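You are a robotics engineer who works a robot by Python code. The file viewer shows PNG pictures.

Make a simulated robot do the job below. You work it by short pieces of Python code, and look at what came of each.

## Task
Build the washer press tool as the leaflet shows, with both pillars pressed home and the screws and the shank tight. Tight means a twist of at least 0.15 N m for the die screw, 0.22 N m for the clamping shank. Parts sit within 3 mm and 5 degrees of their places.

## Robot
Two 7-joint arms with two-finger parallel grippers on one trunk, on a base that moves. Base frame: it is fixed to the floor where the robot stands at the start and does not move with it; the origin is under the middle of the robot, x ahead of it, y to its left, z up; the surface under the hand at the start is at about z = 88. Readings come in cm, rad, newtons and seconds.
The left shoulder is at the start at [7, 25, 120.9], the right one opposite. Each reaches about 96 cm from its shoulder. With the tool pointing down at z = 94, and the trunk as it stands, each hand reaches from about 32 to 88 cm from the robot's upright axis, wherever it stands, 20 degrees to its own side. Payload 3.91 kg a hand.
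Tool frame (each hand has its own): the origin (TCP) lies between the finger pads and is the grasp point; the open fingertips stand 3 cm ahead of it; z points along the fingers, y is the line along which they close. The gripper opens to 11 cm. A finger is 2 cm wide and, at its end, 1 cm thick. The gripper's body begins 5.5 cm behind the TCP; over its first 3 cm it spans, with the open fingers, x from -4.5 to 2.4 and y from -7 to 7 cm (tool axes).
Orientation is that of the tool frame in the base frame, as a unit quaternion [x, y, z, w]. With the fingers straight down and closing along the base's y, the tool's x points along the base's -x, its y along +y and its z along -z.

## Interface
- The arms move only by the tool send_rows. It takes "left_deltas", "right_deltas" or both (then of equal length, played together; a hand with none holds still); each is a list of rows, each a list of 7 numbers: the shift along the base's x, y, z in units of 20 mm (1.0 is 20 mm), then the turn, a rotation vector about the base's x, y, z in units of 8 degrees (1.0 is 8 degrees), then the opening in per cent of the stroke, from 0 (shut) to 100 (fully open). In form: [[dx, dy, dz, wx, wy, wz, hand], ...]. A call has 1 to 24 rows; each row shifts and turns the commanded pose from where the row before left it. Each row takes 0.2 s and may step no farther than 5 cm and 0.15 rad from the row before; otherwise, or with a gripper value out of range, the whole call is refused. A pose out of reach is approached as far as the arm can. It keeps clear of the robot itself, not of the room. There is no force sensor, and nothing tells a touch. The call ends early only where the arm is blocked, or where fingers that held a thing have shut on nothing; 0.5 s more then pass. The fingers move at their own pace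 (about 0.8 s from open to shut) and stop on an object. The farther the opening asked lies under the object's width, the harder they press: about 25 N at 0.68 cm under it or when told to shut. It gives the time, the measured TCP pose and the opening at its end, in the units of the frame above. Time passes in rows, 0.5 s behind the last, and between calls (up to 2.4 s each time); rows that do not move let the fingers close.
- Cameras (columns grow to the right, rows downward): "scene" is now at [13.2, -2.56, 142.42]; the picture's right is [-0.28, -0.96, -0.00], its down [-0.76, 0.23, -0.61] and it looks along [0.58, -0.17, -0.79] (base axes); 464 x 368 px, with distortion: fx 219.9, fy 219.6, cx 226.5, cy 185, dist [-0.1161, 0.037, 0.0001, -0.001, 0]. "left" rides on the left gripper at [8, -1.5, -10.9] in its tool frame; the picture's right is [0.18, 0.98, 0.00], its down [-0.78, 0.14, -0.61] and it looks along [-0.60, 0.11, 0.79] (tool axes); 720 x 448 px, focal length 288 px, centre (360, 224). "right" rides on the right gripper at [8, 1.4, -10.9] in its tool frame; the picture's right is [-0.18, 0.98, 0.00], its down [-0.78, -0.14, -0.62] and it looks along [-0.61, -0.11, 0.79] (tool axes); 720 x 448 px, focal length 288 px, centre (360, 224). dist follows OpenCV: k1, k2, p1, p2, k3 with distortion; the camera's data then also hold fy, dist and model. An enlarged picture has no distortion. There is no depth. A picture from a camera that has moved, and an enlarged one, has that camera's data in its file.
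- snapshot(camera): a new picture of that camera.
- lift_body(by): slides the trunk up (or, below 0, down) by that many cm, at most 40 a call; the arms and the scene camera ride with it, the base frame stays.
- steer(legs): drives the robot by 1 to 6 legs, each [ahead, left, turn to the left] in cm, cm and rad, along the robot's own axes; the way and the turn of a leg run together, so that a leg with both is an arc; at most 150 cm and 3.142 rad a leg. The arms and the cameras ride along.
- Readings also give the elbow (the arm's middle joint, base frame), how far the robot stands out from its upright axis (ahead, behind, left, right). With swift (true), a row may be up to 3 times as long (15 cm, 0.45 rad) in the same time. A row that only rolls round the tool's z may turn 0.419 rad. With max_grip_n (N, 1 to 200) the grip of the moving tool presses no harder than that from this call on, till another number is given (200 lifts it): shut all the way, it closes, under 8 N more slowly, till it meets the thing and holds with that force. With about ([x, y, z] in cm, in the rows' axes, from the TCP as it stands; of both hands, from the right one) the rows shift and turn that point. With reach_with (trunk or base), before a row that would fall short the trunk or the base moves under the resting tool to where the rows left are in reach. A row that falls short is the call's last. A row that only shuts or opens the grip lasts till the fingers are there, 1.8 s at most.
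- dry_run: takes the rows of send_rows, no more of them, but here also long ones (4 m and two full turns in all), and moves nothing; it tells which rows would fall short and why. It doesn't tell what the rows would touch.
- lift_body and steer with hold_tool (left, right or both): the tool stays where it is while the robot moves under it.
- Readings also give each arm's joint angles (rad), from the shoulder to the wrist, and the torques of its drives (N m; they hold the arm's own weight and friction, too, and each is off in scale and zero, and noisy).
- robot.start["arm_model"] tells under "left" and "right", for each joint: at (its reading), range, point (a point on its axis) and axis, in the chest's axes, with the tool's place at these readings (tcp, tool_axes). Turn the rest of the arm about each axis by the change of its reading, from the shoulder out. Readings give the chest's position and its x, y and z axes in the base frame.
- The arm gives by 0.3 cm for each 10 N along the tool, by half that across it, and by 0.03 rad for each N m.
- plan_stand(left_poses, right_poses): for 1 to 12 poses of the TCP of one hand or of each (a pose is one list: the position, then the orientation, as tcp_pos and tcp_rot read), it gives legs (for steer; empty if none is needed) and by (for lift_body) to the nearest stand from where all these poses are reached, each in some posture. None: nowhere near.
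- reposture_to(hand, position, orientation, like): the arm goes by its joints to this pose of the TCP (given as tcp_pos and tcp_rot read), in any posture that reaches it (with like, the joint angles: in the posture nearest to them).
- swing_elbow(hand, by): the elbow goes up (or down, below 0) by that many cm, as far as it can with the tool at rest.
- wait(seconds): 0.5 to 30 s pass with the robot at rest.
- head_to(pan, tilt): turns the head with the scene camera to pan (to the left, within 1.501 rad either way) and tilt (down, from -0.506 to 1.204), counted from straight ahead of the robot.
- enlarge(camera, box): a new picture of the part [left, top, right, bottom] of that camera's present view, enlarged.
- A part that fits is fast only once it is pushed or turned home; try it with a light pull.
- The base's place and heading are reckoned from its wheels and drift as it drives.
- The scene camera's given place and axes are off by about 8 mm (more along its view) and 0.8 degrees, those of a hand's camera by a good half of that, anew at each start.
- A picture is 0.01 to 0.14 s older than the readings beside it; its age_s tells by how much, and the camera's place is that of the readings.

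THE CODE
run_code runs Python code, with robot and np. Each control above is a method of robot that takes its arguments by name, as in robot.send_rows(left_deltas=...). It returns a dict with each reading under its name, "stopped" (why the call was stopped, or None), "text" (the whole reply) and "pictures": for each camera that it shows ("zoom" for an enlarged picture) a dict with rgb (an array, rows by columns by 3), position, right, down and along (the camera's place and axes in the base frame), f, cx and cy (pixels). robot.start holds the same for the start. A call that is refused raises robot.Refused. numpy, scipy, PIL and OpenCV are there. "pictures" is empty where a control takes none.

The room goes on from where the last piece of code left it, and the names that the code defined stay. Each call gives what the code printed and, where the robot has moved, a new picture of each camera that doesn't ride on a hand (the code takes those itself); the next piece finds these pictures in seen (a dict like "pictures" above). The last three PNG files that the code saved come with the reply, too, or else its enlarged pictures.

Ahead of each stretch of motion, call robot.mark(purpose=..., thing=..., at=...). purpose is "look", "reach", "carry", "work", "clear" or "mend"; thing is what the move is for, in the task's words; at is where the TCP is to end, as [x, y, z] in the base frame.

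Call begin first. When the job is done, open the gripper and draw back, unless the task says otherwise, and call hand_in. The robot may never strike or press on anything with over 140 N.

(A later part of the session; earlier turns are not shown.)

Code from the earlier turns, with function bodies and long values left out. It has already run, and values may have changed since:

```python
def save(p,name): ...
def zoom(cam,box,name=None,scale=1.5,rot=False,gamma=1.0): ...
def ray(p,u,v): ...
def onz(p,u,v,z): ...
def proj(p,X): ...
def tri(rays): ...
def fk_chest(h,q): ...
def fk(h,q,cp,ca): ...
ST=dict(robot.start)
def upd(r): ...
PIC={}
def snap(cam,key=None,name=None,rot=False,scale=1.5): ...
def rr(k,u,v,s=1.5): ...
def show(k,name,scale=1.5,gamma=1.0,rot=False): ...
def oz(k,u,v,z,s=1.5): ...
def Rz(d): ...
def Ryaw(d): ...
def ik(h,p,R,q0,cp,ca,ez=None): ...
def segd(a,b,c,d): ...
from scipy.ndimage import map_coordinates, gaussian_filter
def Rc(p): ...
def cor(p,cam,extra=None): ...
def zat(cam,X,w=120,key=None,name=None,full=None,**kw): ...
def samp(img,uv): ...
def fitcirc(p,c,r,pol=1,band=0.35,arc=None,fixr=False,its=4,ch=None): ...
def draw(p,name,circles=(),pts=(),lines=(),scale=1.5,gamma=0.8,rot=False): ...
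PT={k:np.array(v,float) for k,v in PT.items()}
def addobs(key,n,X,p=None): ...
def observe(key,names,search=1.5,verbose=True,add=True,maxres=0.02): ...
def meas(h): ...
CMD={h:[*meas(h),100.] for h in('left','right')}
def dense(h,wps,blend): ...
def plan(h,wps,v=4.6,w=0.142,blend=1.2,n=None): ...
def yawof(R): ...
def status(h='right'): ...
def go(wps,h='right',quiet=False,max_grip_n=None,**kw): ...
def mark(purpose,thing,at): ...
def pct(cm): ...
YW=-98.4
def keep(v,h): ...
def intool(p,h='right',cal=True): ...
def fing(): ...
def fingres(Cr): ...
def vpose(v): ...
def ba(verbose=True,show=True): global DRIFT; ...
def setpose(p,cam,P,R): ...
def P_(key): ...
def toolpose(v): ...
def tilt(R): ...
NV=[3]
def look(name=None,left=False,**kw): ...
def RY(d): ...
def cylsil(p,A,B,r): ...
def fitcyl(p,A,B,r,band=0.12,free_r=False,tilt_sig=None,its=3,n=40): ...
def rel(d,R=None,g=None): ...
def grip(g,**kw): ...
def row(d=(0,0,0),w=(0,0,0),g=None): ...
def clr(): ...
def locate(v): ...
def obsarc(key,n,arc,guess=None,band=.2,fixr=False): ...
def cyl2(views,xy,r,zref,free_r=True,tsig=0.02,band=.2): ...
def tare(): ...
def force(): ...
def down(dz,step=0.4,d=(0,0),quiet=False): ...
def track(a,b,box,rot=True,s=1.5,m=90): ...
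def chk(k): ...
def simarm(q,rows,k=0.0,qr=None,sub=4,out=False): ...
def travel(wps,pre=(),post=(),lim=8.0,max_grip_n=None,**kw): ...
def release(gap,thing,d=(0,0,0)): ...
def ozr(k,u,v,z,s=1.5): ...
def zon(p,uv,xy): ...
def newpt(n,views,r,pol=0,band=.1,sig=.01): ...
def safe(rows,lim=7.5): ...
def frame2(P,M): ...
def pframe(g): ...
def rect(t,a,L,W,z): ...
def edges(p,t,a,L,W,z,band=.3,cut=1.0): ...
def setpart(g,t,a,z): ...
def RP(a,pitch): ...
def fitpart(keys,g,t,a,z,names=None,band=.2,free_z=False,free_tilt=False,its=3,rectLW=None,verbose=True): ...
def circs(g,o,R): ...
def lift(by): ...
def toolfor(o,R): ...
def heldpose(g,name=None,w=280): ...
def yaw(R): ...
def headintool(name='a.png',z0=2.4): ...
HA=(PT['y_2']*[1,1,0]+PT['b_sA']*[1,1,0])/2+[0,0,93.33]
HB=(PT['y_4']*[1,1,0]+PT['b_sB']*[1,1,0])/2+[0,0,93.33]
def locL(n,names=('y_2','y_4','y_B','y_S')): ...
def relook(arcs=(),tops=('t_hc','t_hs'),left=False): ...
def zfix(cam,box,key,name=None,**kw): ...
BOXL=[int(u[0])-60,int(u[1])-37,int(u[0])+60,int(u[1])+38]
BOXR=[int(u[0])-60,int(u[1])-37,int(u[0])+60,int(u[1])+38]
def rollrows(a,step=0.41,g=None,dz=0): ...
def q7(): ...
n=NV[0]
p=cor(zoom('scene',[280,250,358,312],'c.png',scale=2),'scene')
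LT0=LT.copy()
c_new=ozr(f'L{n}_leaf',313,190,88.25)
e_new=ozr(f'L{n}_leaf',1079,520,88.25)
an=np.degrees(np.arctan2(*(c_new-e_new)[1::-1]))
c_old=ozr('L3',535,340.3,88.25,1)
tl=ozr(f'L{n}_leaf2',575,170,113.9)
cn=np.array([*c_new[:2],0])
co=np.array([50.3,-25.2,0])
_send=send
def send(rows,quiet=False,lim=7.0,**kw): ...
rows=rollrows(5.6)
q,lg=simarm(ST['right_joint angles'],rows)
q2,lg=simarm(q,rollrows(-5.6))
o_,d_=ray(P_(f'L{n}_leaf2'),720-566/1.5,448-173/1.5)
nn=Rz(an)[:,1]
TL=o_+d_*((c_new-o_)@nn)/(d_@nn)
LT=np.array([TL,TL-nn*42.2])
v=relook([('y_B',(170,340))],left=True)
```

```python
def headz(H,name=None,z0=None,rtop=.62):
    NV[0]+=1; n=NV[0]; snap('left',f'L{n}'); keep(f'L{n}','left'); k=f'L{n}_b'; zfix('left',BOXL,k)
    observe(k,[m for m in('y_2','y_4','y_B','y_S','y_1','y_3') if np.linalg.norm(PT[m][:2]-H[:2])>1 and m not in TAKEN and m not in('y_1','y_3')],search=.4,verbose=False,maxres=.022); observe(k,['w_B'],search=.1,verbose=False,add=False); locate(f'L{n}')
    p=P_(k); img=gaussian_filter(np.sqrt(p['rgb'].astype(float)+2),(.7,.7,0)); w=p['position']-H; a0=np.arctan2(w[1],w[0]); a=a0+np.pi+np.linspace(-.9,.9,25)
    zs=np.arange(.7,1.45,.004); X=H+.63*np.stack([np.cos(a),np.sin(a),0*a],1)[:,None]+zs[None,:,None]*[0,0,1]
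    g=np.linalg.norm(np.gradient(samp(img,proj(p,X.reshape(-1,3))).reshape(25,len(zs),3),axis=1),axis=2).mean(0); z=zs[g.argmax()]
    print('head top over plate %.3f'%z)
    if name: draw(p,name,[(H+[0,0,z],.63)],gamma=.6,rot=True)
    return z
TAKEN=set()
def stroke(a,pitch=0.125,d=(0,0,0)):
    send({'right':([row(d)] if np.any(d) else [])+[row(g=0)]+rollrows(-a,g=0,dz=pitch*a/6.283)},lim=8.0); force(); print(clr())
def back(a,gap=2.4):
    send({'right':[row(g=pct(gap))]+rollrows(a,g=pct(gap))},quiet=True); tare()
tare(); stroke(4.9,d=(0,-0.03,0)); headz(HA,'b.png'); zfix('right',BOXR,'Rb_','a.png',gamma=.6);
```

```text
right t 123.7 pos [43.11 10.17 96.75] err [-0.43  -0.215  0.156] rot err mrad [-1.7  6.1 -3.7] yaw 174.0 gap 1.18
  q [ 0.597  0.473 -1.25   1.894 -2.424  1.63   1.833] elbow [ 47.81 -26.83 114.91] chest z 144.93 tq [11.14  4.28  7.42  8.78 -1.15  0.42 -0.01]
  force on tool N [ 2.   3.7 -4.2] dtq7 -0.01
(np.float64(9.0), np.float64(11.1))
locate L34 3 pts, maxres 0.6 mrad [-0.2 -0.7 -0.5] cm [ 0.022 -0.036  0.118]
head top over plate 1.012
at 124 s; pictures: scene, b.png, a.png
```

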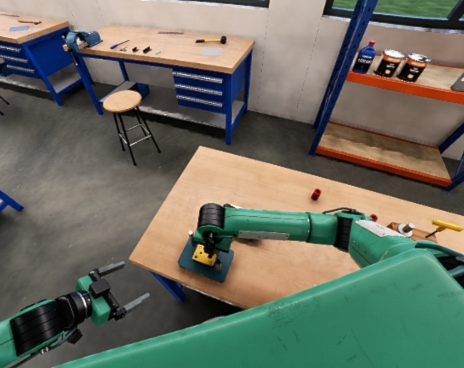

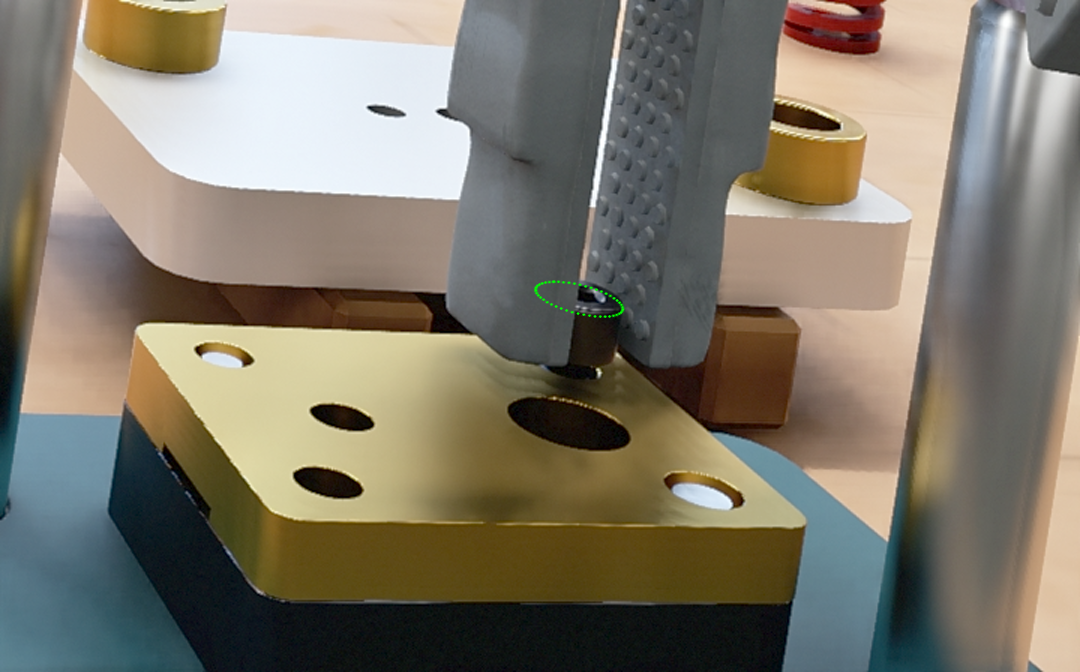

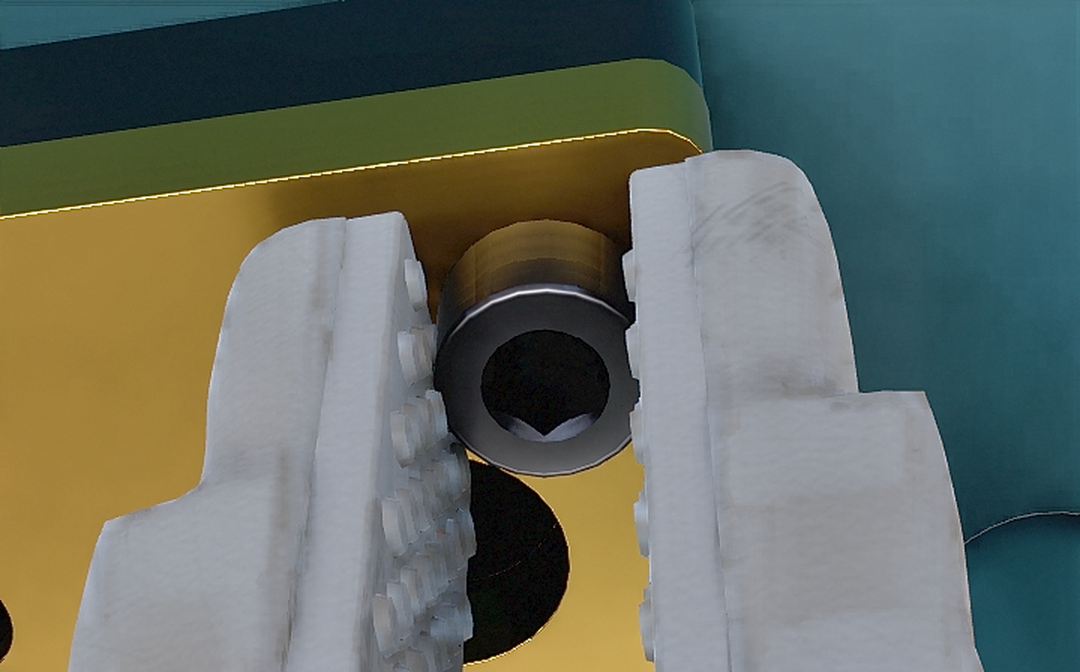

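```python
back(5.0); print(ST['right_elbow']); stroke(4.9,d=(0,0,-0.05))
back(4.9); print(ST['right_elbow']); zfix('right',BOXR,'Ra_','c.png',gamma=.6); stroke(4.9)
headz(HA,'b.png'); zfix('right',BOXR,'Rb_','a.png',gamma=.6);
```

```text
[60.02, -15.43, 136.51]
right t 131.1 pos [42.99 10.22 96.56] err [-0.55  -0.165  0.114] rot err mrad [-2.   4.  -3.7] yaw 179.8 gap 1.14
  q [ 0.625  0.48  -1.285  1.892 -2.409  1.613  1.754] elbow [ 48.55 -26.69 115.83] chest z 144.75 tq [11.77  4.4   8.14  8.55 -1.57  0.44  0.03]
  force on tool N [ 0.   3.4 -4.5] dtq7 0.02
(np.float64(9.6), np.float64(11.7))
[59.93, -15.26, 136.74]
right t 138.0 pos [43.14 10.25 96.51] err [-0.4   -0.135  0.161] rot err mrad [-2.   6.   0.3] yaw 180.0 gap 1.2
  q [ 0.628  0.48  -1.29   1.885 -2.405  1.607  1.749] elbow [ 48.55 -26.83 115.72] chest z 144.86 tq [11.53  3.62  8.22  8.77 -1.19  0.3   0.04]
  force on tool N [ 1.3  3.4 -5. ] dtq7 0.00
(np.float64(9.9), np.float64(11.9))
locate L35 3 pts, maxres 0.4 mrad [-0.6 -0.6 -0.2] cm [ 0.025 -0.046  0.1  ]
head top over plate 0.700
at 138 s; pictures: scene, c.png, b.png, a.png
```

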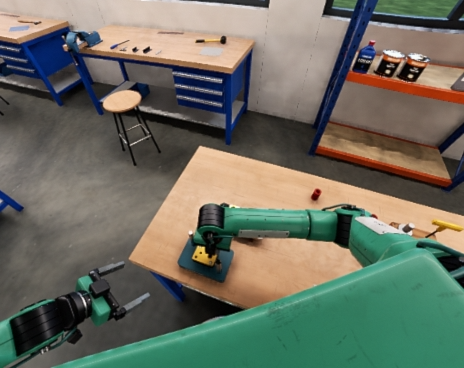

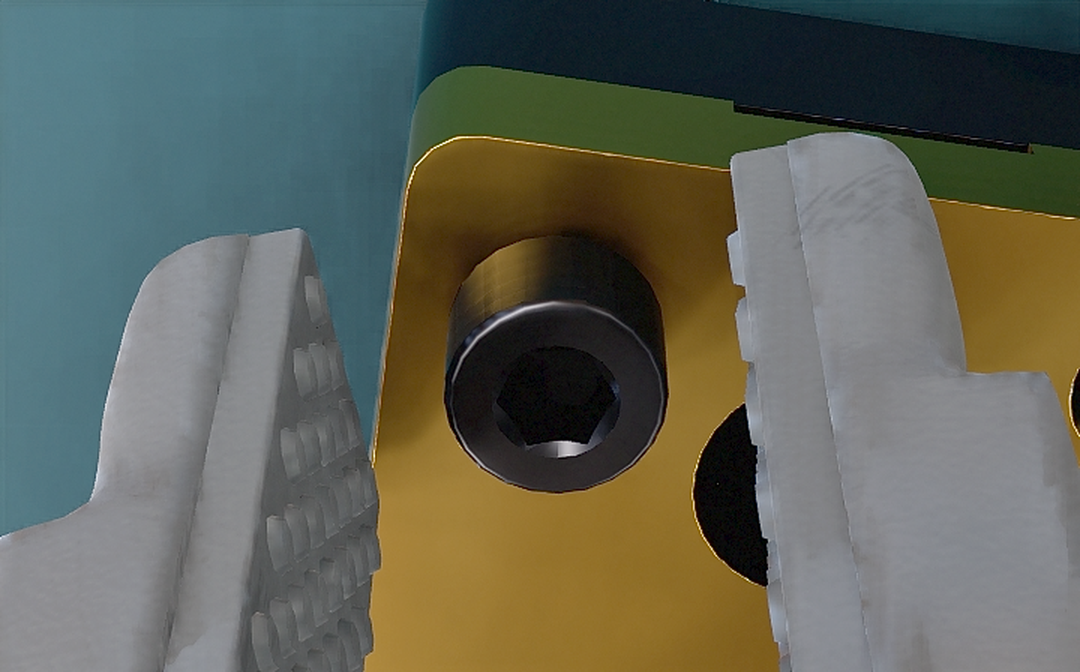

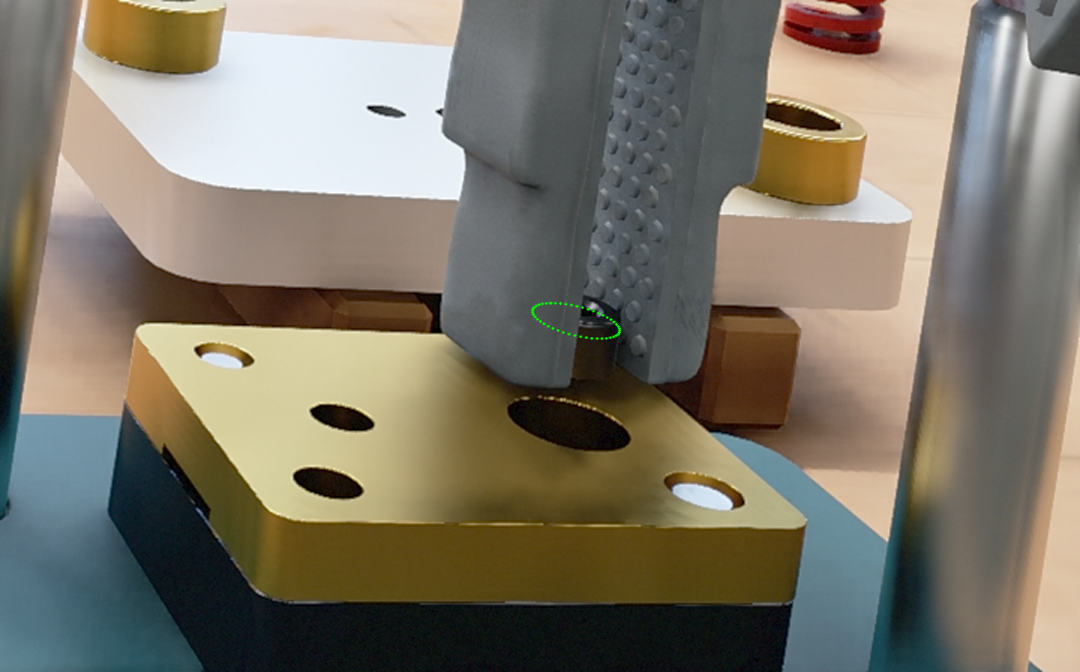

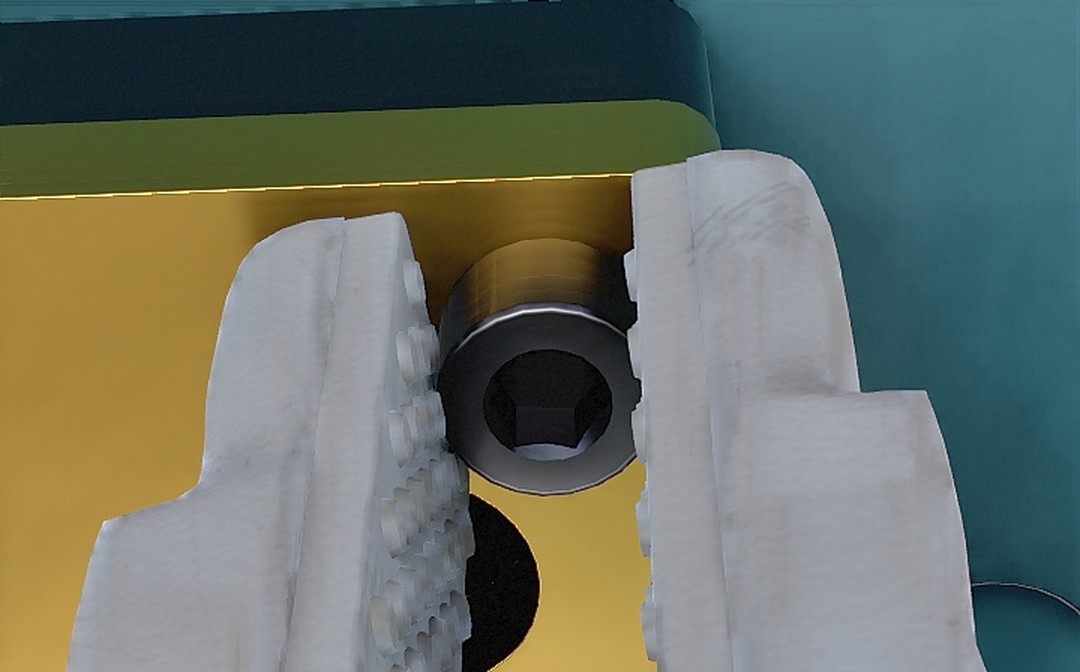

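```python
TAKEN.add('y_2')
release(2.6,'die screw')
v=relook(tops=(),arcs=[('y_3',None),('y_1',None)]) if False else look(); zfix('right',BOXR,v+'_hex'); HEXA=v
G=np.array([*PT['s_2'][:2],95.07]); OFFS=np.array([0.29,0.17,-0.14]); c=CMD['right'][0]
wps=[((c[0],c[1],106),RY(-165)),((55,-3,107),RY(-130)),((58,-22,107),RY(YW)),((54.5,-52,106),),(G+OFFS+[0.5,2,9],),(G+OFFS+[0,0,4],),(G+OFFS+[0,0,0.5],None,pct(2.3))]
mark('reach','second die screw',G)
travel(wps,post=[row((0,0,-.3),g=pct(2.3)),row((0,0,-.2),g=pct(2.3))],lim=7.2); print(clr())
v,f=headintool(); print(toolpose(v)[0]-G); zfix('left',BOXL,'Lb_','b.png',rot=True,gamma=.6); headz(HA)
```

```text
rows 27 pred q [ 1.132  1.729 -2.428  1.217 -0.588  0.506 -2.103] elbow [ 35. -59. 146.] [ 36. -59. 146.] min clearance 8.5 end [31.8  8.5] [31.9  8.6]
right t 145.7 pos [ 49.67 -71.85  95.06] err [-0.433 -0.173  0.13 ] rot err mrad [-1.5 -1.3  0.9] yaw -98.4 gap 2.3
  q [ 0.981  1.719 -2.311  1.243 -0.56   0.475 -2.108] elbow [ 35.7  -59.13 146.29] chest z 145.04 tq [-2.35 15.48  3.25 -3.46 -0.05  0.2   0.  ]
(np.float64(32.4), np.float64(8.4))
head in tool [0.063 0.116 2.4  ] r 0.639 res 0.007
[-0.17   0.023 -0.03 ]
locate L38 3 pts, maxres 0.5 mrad [ 0.5  0.3 -0.2] cm [ 0.005  0.002 -0.029]
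head top over plate 0.816
at 146 s; pictures: scene, a.png, b.png
```

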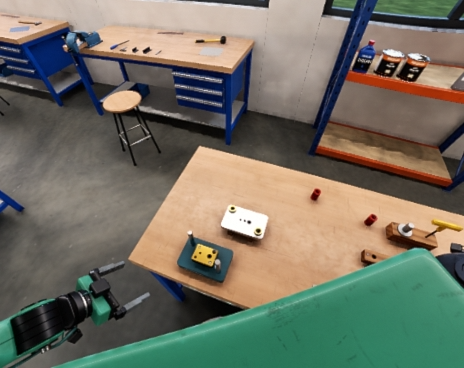

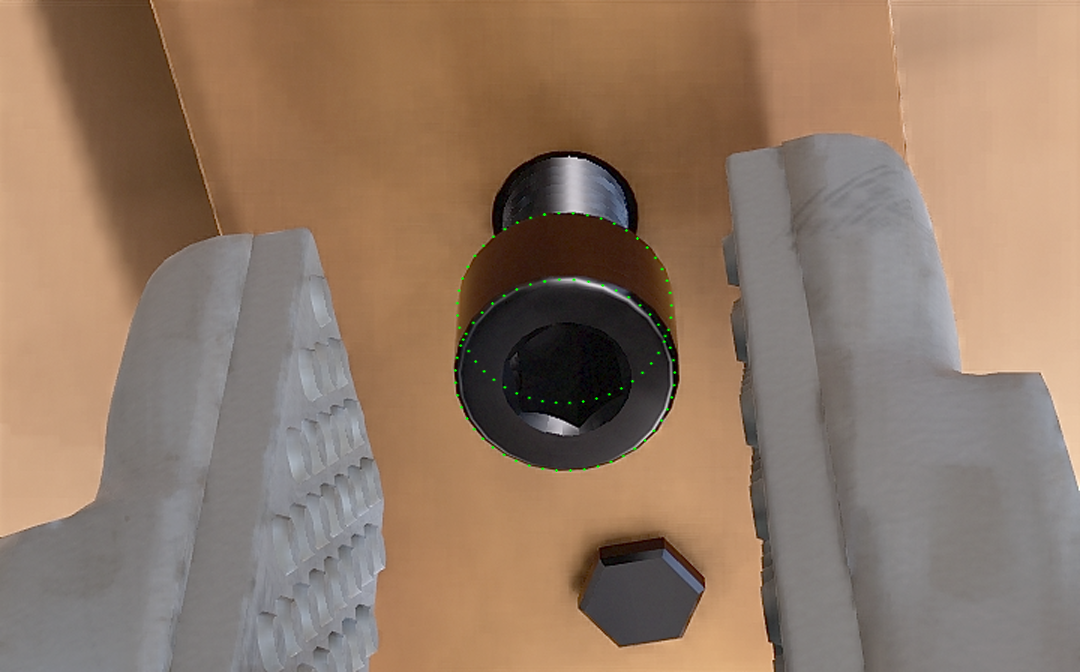

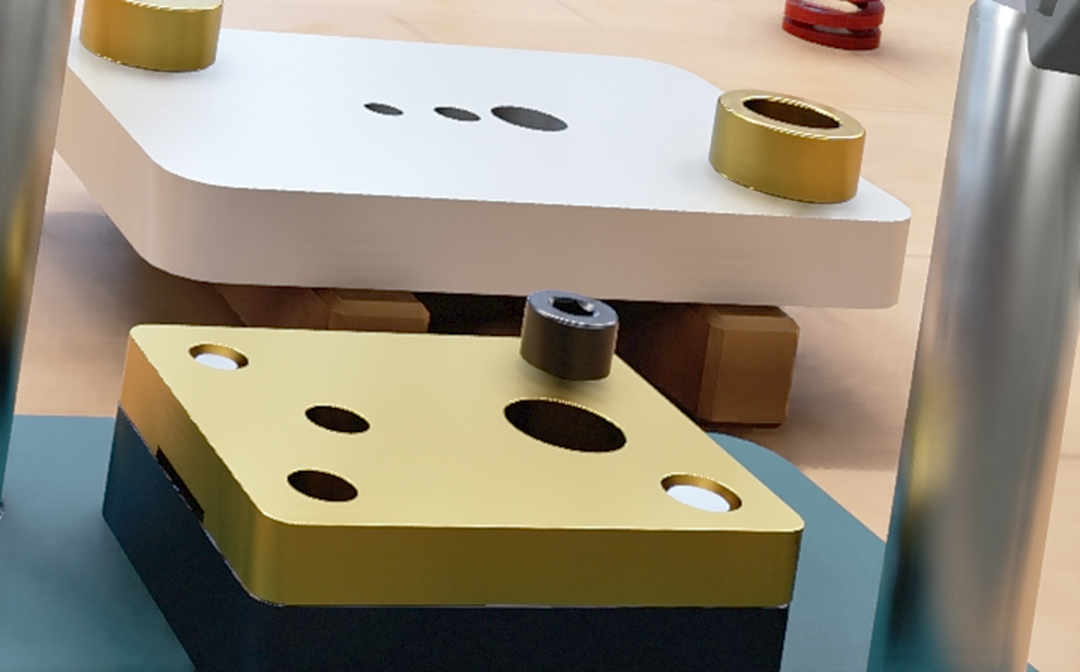

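```python
send({'right':[row((0.08,0.03,0),g=pct(1.8)),row(g=0)]},quiet=True)
assert 1.0<ST['right_finger_gap']<1.4
OFF=np.array([0.38,0.15,-0.09]); T=HB+[0,0,6.3+0.6]
wps=[rel((0,0,8)),((55,-50,107),RY(-90)),((58,-22,108),RY(-55)),((53,1,109),RY(15)),((*(T+OFF)[:2],109),RY(75)),(T+OFF+[0,0,0.8],RY(108))]
rows=plan('right',wps); q=ST['right_joint angles']; q7s=[]
for r_ in rows: q,_=simarm(q,[r_]); q7s.append(q[6])
print(np.array(q7s).round(2)); assert min(q7s)>-2.95
mark('carry','second die screw',HB+[0,0,3.6]); travel(wps,post=[row((0,0,-.4)),row((0,0,-.25)),row((0,0,-.15))],lim=7.2); tare()
v=look(left=True); n=NV[0]; print(toolpose(v)[0]-T,tilt(toolpose(v)[1]),clr())
zat('left',HB+[1,-1,1.5],key=f'L{n}_b',name='b.png',rot=True); zat('right',HB+[0.8,-2,0],w=170,key=v+'_b',name='a.png',gamma=.6);
```

```text
[-2.06 -1.98 -1.86 -1.7  -1.52 -1.35 -1.19 -1.06 -0.99 -0.95 -0.93 -0.92 -0.94 -0.98 -1.07 -1.15 -1.24 -1.33 -1.42 -1.51 -1.61 -1.71 -1.8  -1.88
 -1.96 -2.05 -2.13 -2.22 -2.31 -2.42 -2.56 -2.7  -2.84 -2.94 -2.99]
Traceback (most recent call last):
  File "code80", line 8, in <module>
    print(np.array(q7s).round(2)); assert min(q7s)>-2.95
                                          ^^^^^^^^^^^^^^
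AssertionError
at 147 s; pictures: scene
```

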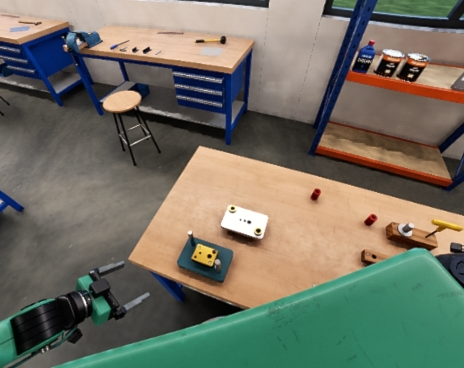

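```python
wps[-1]=(T+OFF+[0,0,0.8],RY(100)); wps[-2]=(wps[-2][0],RY(70))
mark('carry','second die screw',HB+[0,0,3.6]); travel(wps,post=[row((0,0,-.4)),row((0,0,-.25)),row((0,0,-.15))],lim=7.2); tare()
v=look(left=True); n=NV[0]; print(toolpose(v)[0]-T,tilt(toolpose(v)[1]),clr())
zat('left',HB+[1,-1,1.5],key=f'L{n}_b',name='b.png',rot=True); zat('right',HB+[0.8,-2,0],w=170,key=v+'_b',name='a.png',gamma=.6);
```

```text
rows 37 pred q [ 0.97   0.35  -1.614  1.853 -2.182  1.496 -2.867] elbow [ 54. -18. 123.] [ 56. -17. 126.] min clearance 9.3 end [18.7 21.7] [20.9 24.3]
right t 156.6 pos [ 40.14  16.09 100.34] err [-0.389 -0.107  0.2  ] rot err mrad [-3.1  2.6 -0.4] yaw 100.0 gap 1.16
  q [ 0.96   0.356 -1.606  1.862 -2.192  1.506 -2.866] elbow [ 54.62 -17.96 122.86] chest z 144.85 tq [13.5   1.16  8.33  8.88  0.08  0.16 -0.07]
[0.08  0.067 0.096] [-1.4 -2.1] (np.float64(18.5), np.float64(21.6))
at 157 s; pictures: scene, b.png, a.png
```

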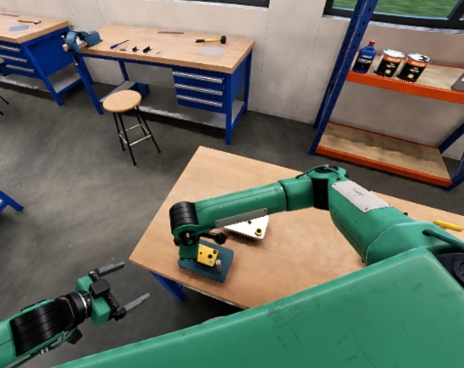

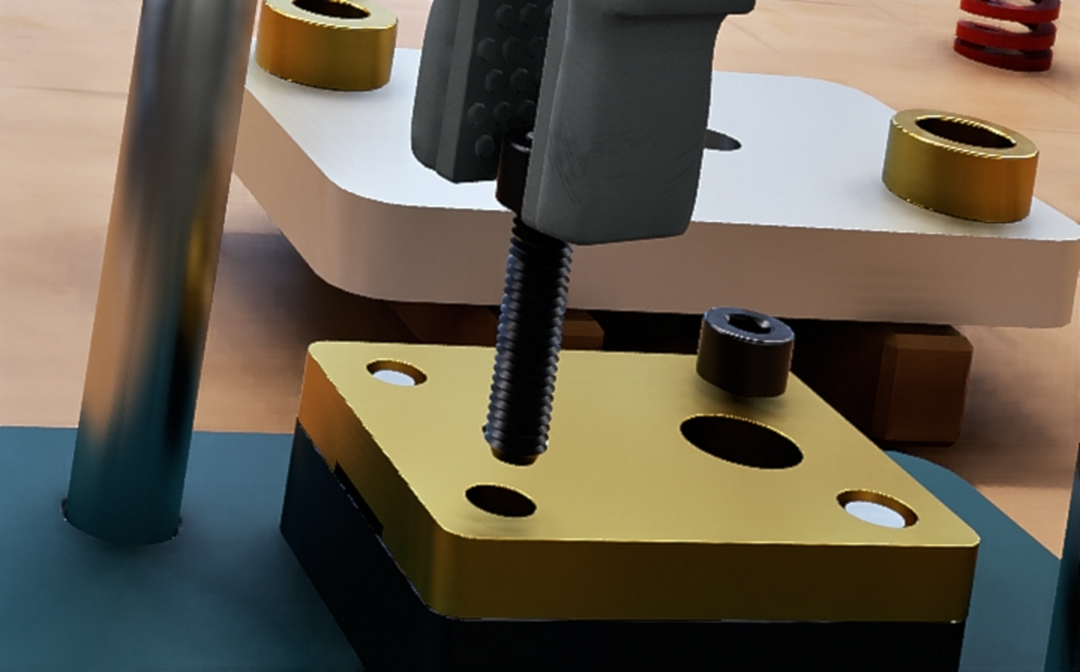

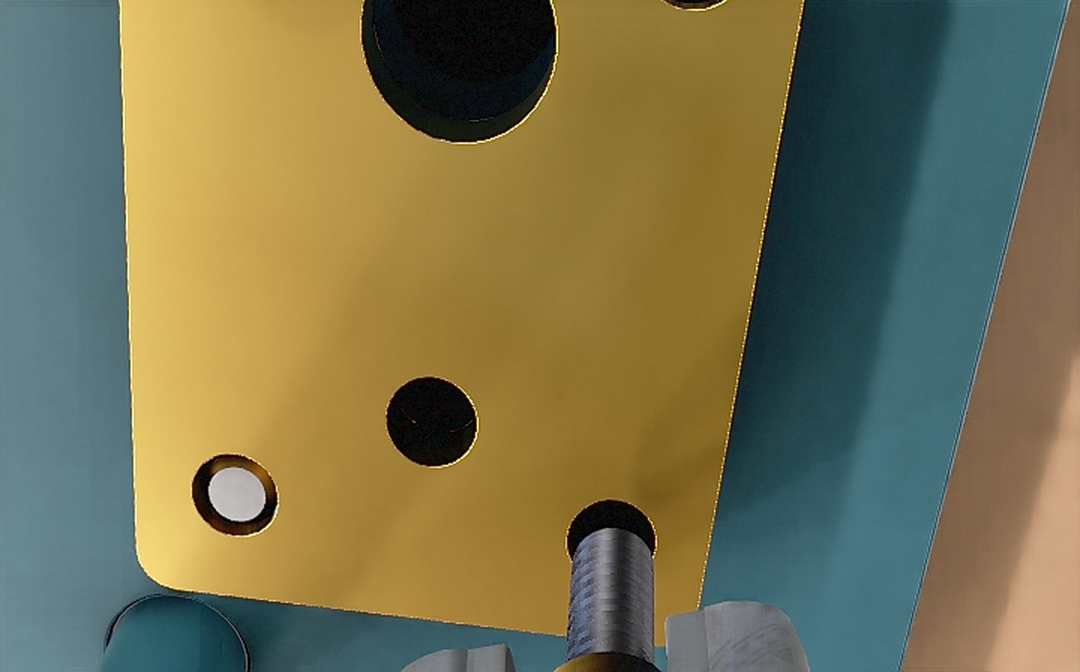

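```python
upd(robot.swing_elbow(hand='right',by=18)); status(); tare()
for a in(5.0,5.6,6.0): q,lg=simarm(ST['right_joint angles'],[row((0,0,-3.6))]+rollrows(-a)); print(a,q,lg[-1])
v=look(left=True); n=NV[0]
zat('left',HB+[1,-1,1.5],key=f'L{n}_b',name='b.png',rot=True); locL(n,('y_4','y_B','y_S'))
zat('right',HB+[0.8,-1,0],w=150,key=v+'_b',name='a.png',gamma=.6); obsarc(v+'_b','y_S',None); obsarc(v+'_b','y_4',(190,355),band=.12); obsarc(v+'_b','w_S',None,band=.1)
zat('right',PT['y_B'],key=v+'_b2'); obsarc(v+'_b2','y_B',None); locate(v); print(toolpose(v)[0]-T)
x=cyl2([(v+'_b',94.3,96.0),(f'L{n}_b',94.3,96.6)],HB,.37,94.0,tsig=.01); print('off',x[:2]-HB[:2])
```

```text
right t 158.2 pos [ 40.13  16.07 100.37] err [-0.399 -0.127  0.23 ] rot err mrad [-3.1  2.6 -3.2] yaw 99.8 gap 1.16
  q [ 1.494  0.171 -2.215  1.864 -1.876  0.974 -2.59 ] elbow [ 58.65  -8.14 140.71] chest z 144.9 tq [15.11  1.96  8.35  4.43 -0.01  0.3  -0.09]
5.0 [ 0.717  0.339 -1.4    1.798 -2.381  1.596  1.972] [ 49.005 -19.859 116.345  11.811  14.133]
5.6 [ 0.604  0.313 -1.269  1.798 -2.472  1.675  2.483] [ 45.895 -20.42  113.592   8.621  10.965]
6.0 [ 0.527  0.285 -1.177  1.797 -2.542  1.726  2.814] [ 43.473 -20.574 111.819   6.588   9.122]
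locate L40 2 pts, maxres 0.4 mrad [ 0.2 -0.1 -0.1] cm [0.008 0.032 0.02 ]
R40_b y_S [41.914 14.857 93.335] r 0.442 res 0.002
R40_b y_4 [40.168 16.121 93.334] r 0.450 res 0.002
R40_b w_S [43.936 15.602 93.256] r 0.283 res 0.002
R40_b2 y_B [41.43  11.476 93.335] r 0.844 res 0.002
locate R40 4 pts, maxres 2.2 mrad [-0.3  0.2 -0.6] cm [-0.019 -0.032 -0.069]
[0.046 0.005 0.048]
   R40_b [40.142 15.272 94.3  ] res 0.0161
   L40_b [39.181 16.635 94.3  ] res 0.0121
axis at z 94.0 [40.147 15.95 ] tilt mrad [ 2.3 26.1] r 0.395 res 0.0140
off [-0.002 -0.097]
at 158 s; pictures: scene, b.png, a.png
```

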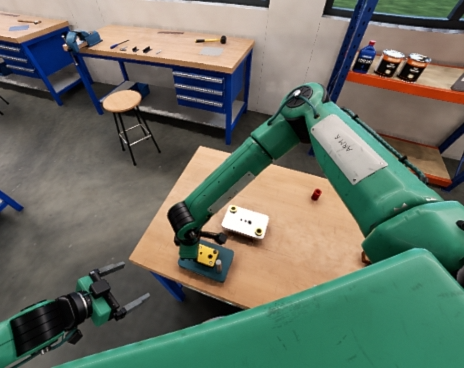

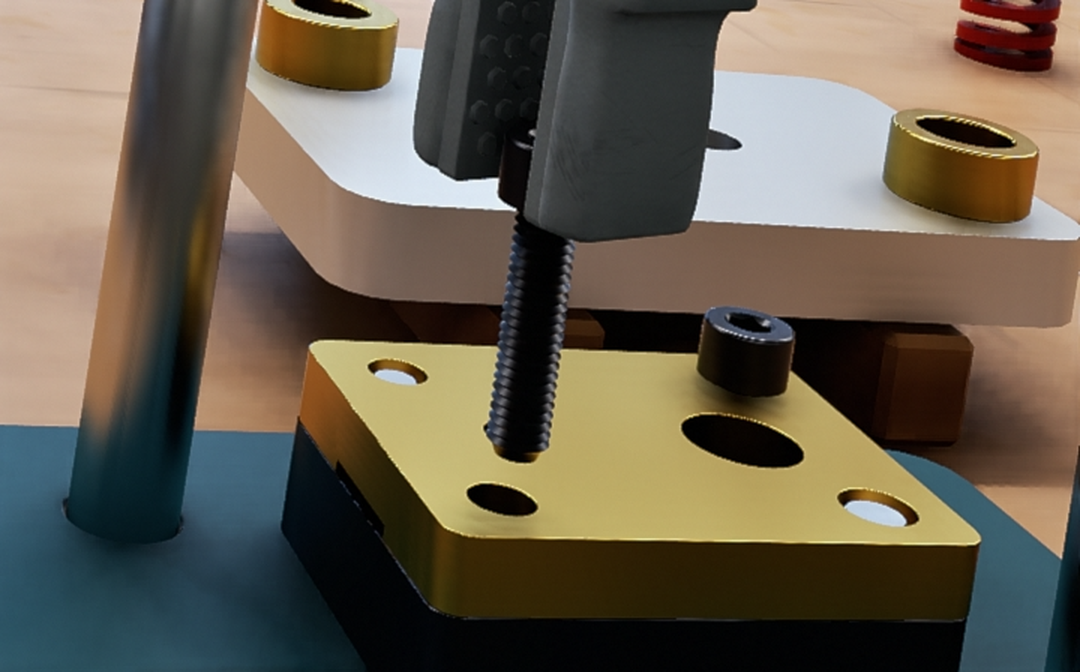

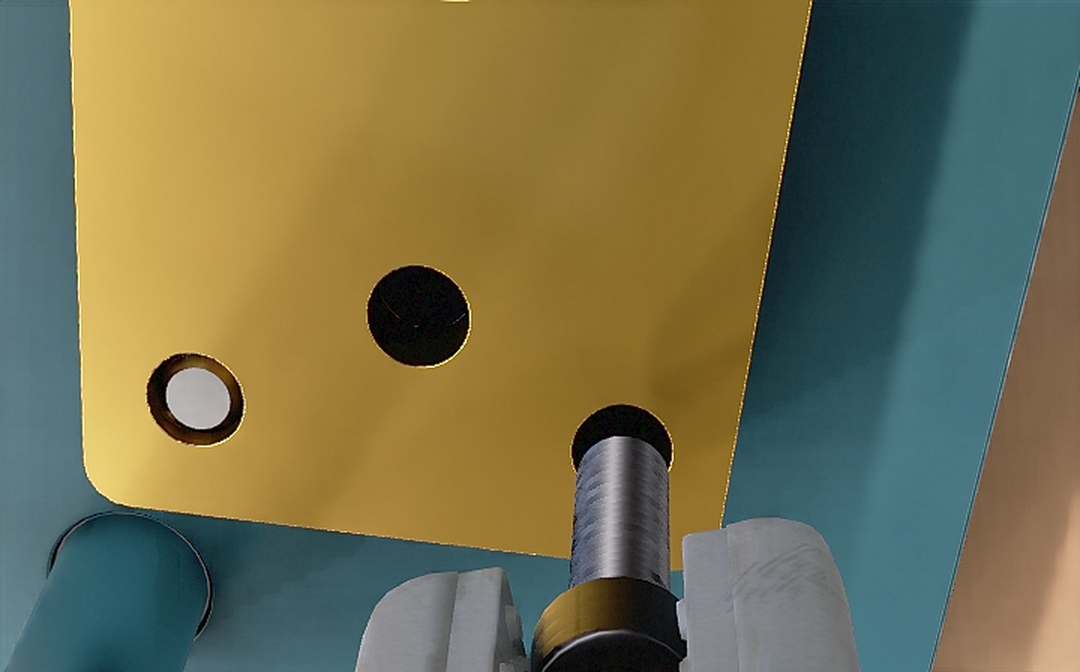

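```python
send({'right':[row((0.01,0.07,-0.3))]+[row((0,0,-0.25))]*4}); F=force()
v=relook([('y_S',None)],tops=()); e=toolpose(v)[0]-HB; print(e)
if F[2]<5 and e[2]<5.85:
    down(e[2]-3.59+0.2,0.33,d=(-e[0]*.5,-e[1]*.5)); v=relook([('y_S',(190,350))],tops=()); print(toolpose(v)[0]-HB)
zfix('left',BOXL,'Lb_','b.png',rot=True,gamma=.6);zfix('right',BOXR,'Rb_','a.png',gamma=.6);
```

```text
right t 159.5 pos [40.14 16.22 98.88] err [-0.399 -0.047  0.04 ] rot err mrad [-3.3  5.4 -3.2] yaw 99.8 gap 1.16
  q [ 1.47   0.164 -2.224  1.84  -1.894  0.965 -2.592] elbow [ 58.57  -7.8  139.58] chest z 144.9 tq [15.18  1.49  7.93  4.52 -0.03  0.15 -0.02]
  force on tool N [ 0.3 -0.2  0.9] dtq7 0.07
locate R41 1 pts, maxres 0.1 mrad [-0.3 -0.2 -0.1] cm [ 0.07  -0.071 -0.021]
[0.069 0.003 5.62 ]
right t 161.2 pos [40.09 16.2  96.93] err [-0.414 -0.066  0.32 ] rot err mrad [-3.1  2.6 -3.2] yaw 99.8 gap 1.16
  q [ 1.433  0.152 -2.239  1.799 -1.918  0.948 -2.594] elbow [ 57.97  -7.8  138.08] chest z 144.86 tq [13.45  1.12  6.35  3.86 -0.11  0.01 -0.11]
  force on tool N [ 0.4 -1.   7.1] dtq7 -0.02
locate R42 1 pts, maxres 0.0 mrad [ 0.1 -0.1 -0. ] cm [0.017 0.023 0.012]
[-0.019  0.071  3.651]
at 161 s; pictures: scene, b.png, a.png
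```

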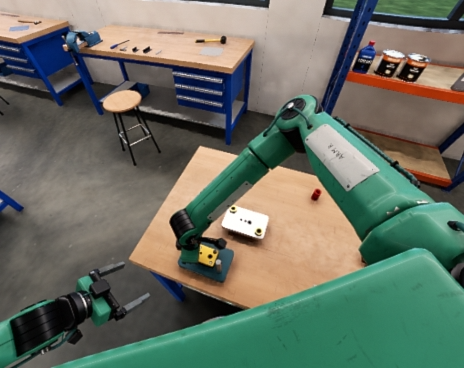

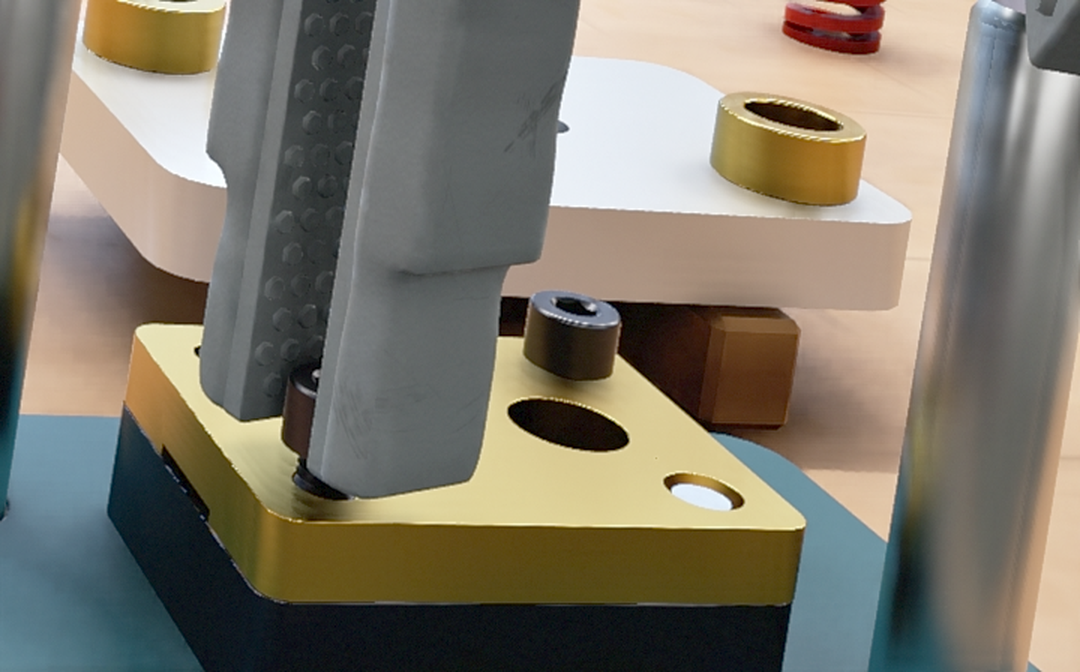

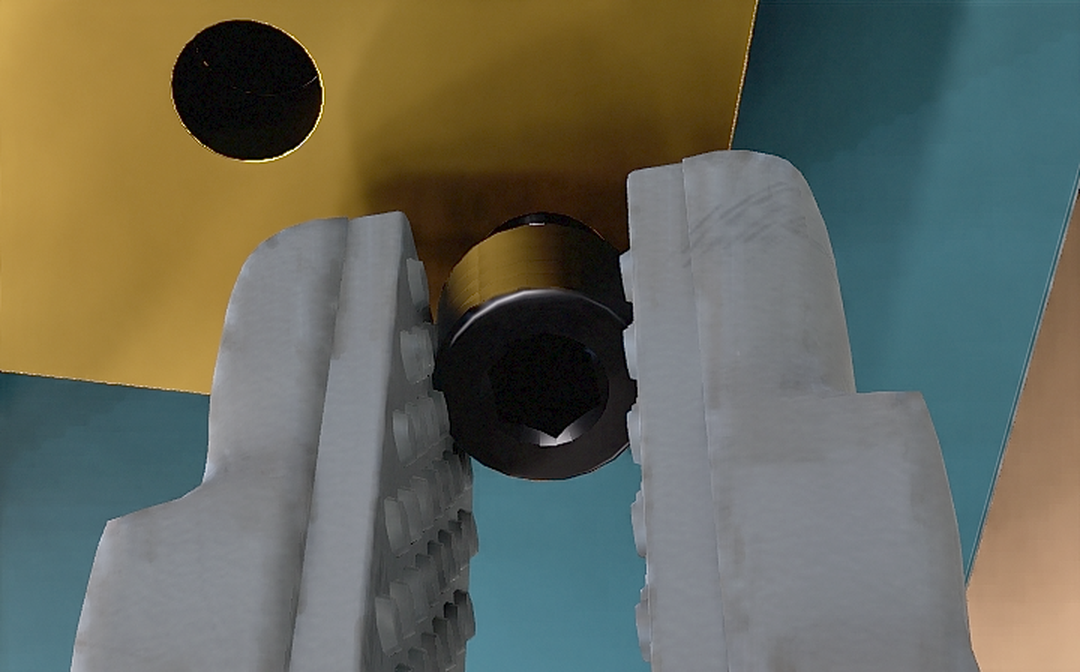

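```python
mark('work','second die screw',HB+[0,0,3.2])
rows=rollrows(-5.1); rows[0][1]-=0.02
send({'right':rows},lim=8.5); force(); print(clr())
back(5.1); z=headz(HB,'c.png')
v=relook([('y_S',(190,350))],tops=()); print(toolpose(v)[0]-HB)
if z<1.17:
    stroke(5.1); back(5.1); stroke(5.1); back(5.1); zfix('right',BOXR,'Ra_','c.png',gamma=.6); v=relook([('y_S',(190,350))],tops=()); e=toolpose(v)[0]-HB; print(e)
    stroke(5.1,d=(0,0,0.1) if e[2]<3.2 else (0,0,0))
zfix('left',BOXL,'Lb_','b.png',rot=True,gamma=.6);zfix('right',BOXR,'Rb_','a.png',gamma=.6);
```

```text
right t 164.4 pos [40.09 16.16 96.83] err [-0.414 -0.066  0.22 ] rot err mrad [-4.   0.4  2.6] yaw 167.9 gap 1.16
  q [ 0.702  0.33  -1.379  1.794 -2.391  1.618  2.054] elbow [ 48.67 -20.09 115.71] chest z 144.88 tq [10.7   0.66  6.65  8.39 -0.49 -0.07 -0.04]
  force on tool N [ 6.1  0.9 -1.9] dtq7 0.05
(np.float64(11.3), np.float64(13.6))
locate L43 1 pts, maxres 0.1 mrad [ 0.  -0.2  0.4] cm [0.042 0.039 0.021]
head top over plate 1.100
locate R44 1 pts, maxres 0.1 mrad [0.2 0.2 0.1] cm [-0.074  0.062  0.02 ]
[0.043 0.052 3.423]
right t 171.9 pos [40.11 16.07 96.73] err [-0.394 -0.156  0.222] rot err mrad [ 2.4  3.8 -7.4] yaw 167.4 gap 1.2
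  q [ 0.702  0.337 -1.381  1.798 -2.391  1.607  2.066] elbow [ 48.73 -20.16 115.95] chest z 144.79 tq [11.    3.13  6.96  8.82 -0.35  1.16 -0.03]
  force on tool N [ 3.9  7.1 -5.4] dtq7 -0.06
(np.float64(11.3), np.float64(13.7))
right t 179.2 pos [40.18 16.08 96.36] err [-0.324 -0.146 -0.047] rot err mrad [-1.6  4.2  0.6] yaw 167.8 gap 1.18
  q [ 0.705  0.333 -1.388  1.791 -2.388  1.604  2.059] elbow [ 48.84 -20.25 115.82] chest z 144.89 tq [11.65 -0.13  7.77 11.42 -0.19  0.21  0.01]
  force on tool N [  7.5   3.9 -10.6] dtq7 0.02
(np.float64(11.5), np.float64(13.9))
locate R45 1 pts, maxres 0.1 mrad [0.2 0.  0. ] cm [-0.013  0.06   0.026]
[-0.002  0.062  3.147]
right t 186.7 pos [40.17 16.08 96.31] err [-0.334 -0.146 -0.095] rot err mrad [-1.8  2.2  0.6] yaw 167.8 gap 1.22
  q [ 0.717  0.337 -1.403  1.792 -2.381  1.593  2.07 ] elbow [ 48.91 -19.73 116.25] chest z 144.78 tq [11.64  1.09  7.09 10.38  0.05  0.84 -0.02]
  force on tool N [  7.3   6.4 -10.4] dtq7 -0.03
(np.float64(11.8), np.float64(14.2))
at 187 s; pictures: scene, c.png, b.png, a.png
```

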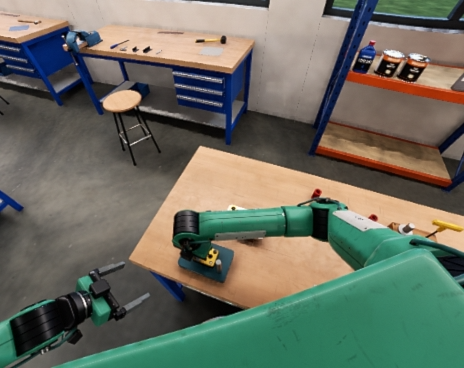

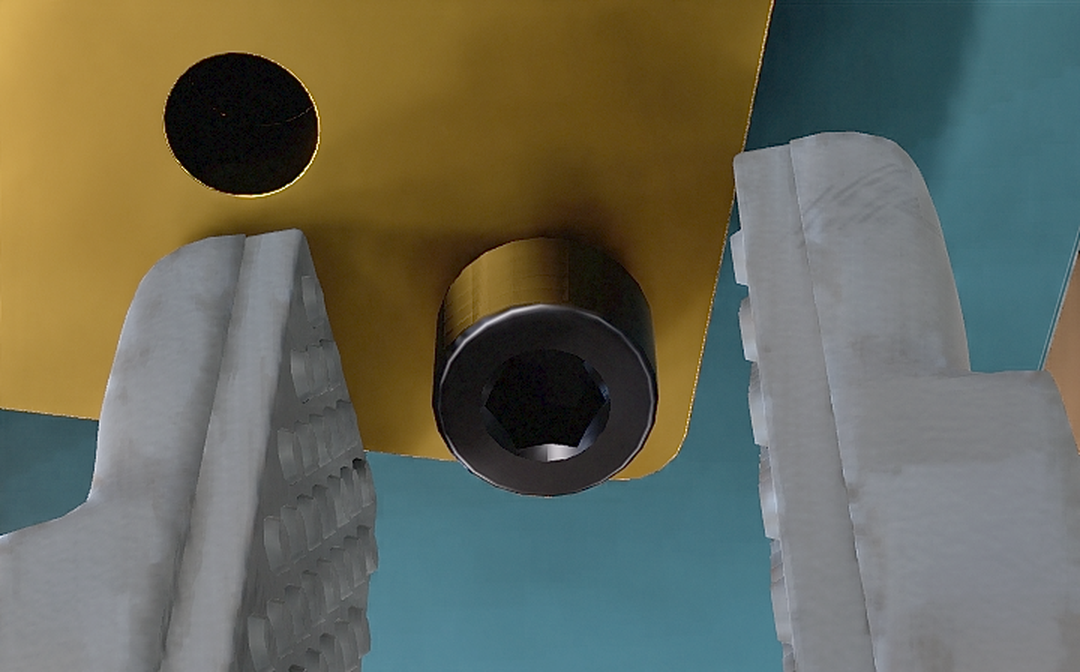

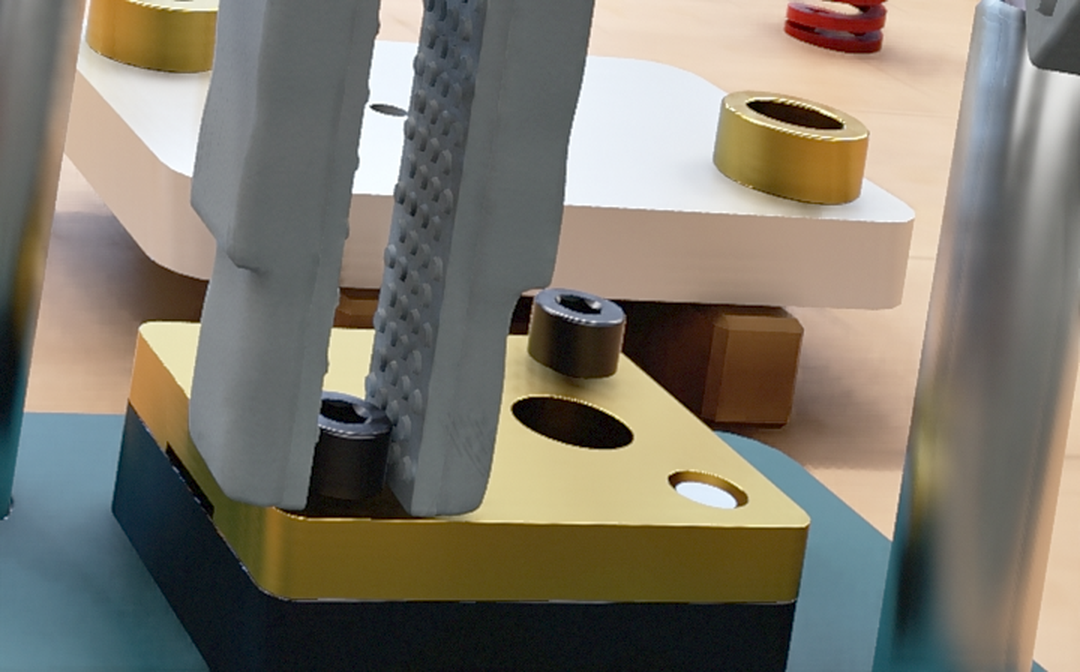

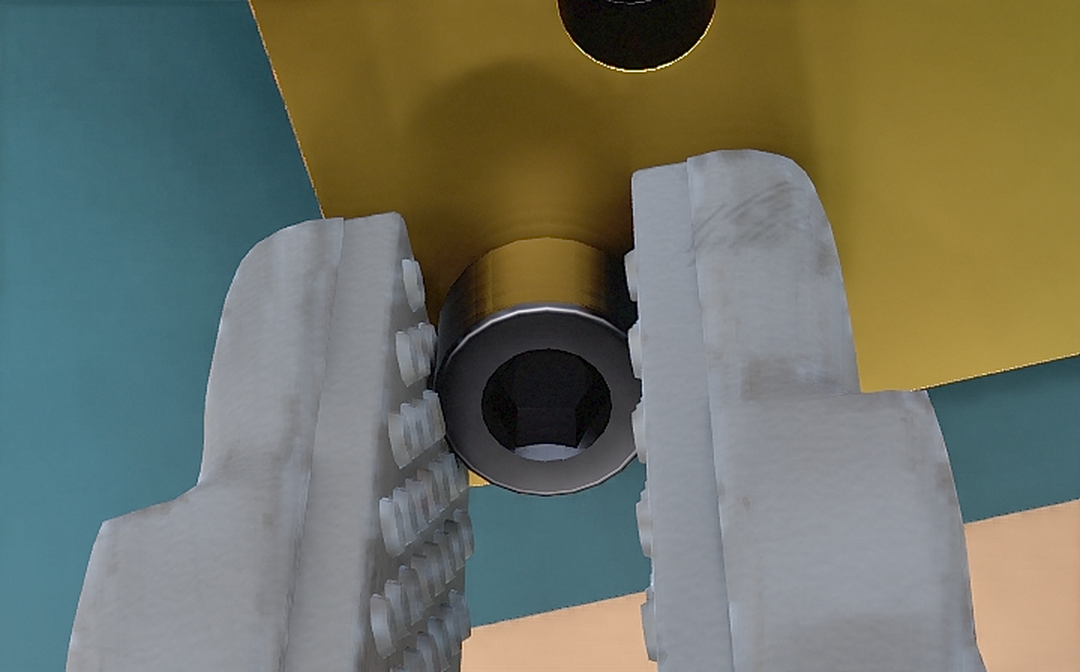

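```python
TAKEN.add('y_4')
x=cyl2([('R26_k',93.3,97),('R1_rack',93.3,96.5),('R2_key',93.3,96.5)],[64.3,-69.15],.33,95,tsig=.01,band=.25); KEY=x[:2].copy()
ax=[np.array([[*KEY,z] for z in(93,105)])]; pts=[[*KEY,z] for z in range(93,106)]
draw(P_('R2_key'),'a.png',pts=pts); draw(P_('R1_rack'),'b.png',pts=pts); draw(P_('L32_leaf2'),'c.png',pts=pts,rot=True);
```

```text
R26_k [ 63.938 -68.944  93.3  ] res 0.0006
   R1_rack [ 63.814 -68.967  93.3  ] res 0.0028
   R2_key [ 63.865 -68.165  93.3  ] res 0.0032
axis at z 95 [ 64.339 -69.278] tilt mrad [ 2.6 -0.3] r 0.341 res 0.0062
at 187 s; pictures: a.png, b.png, c.png
```

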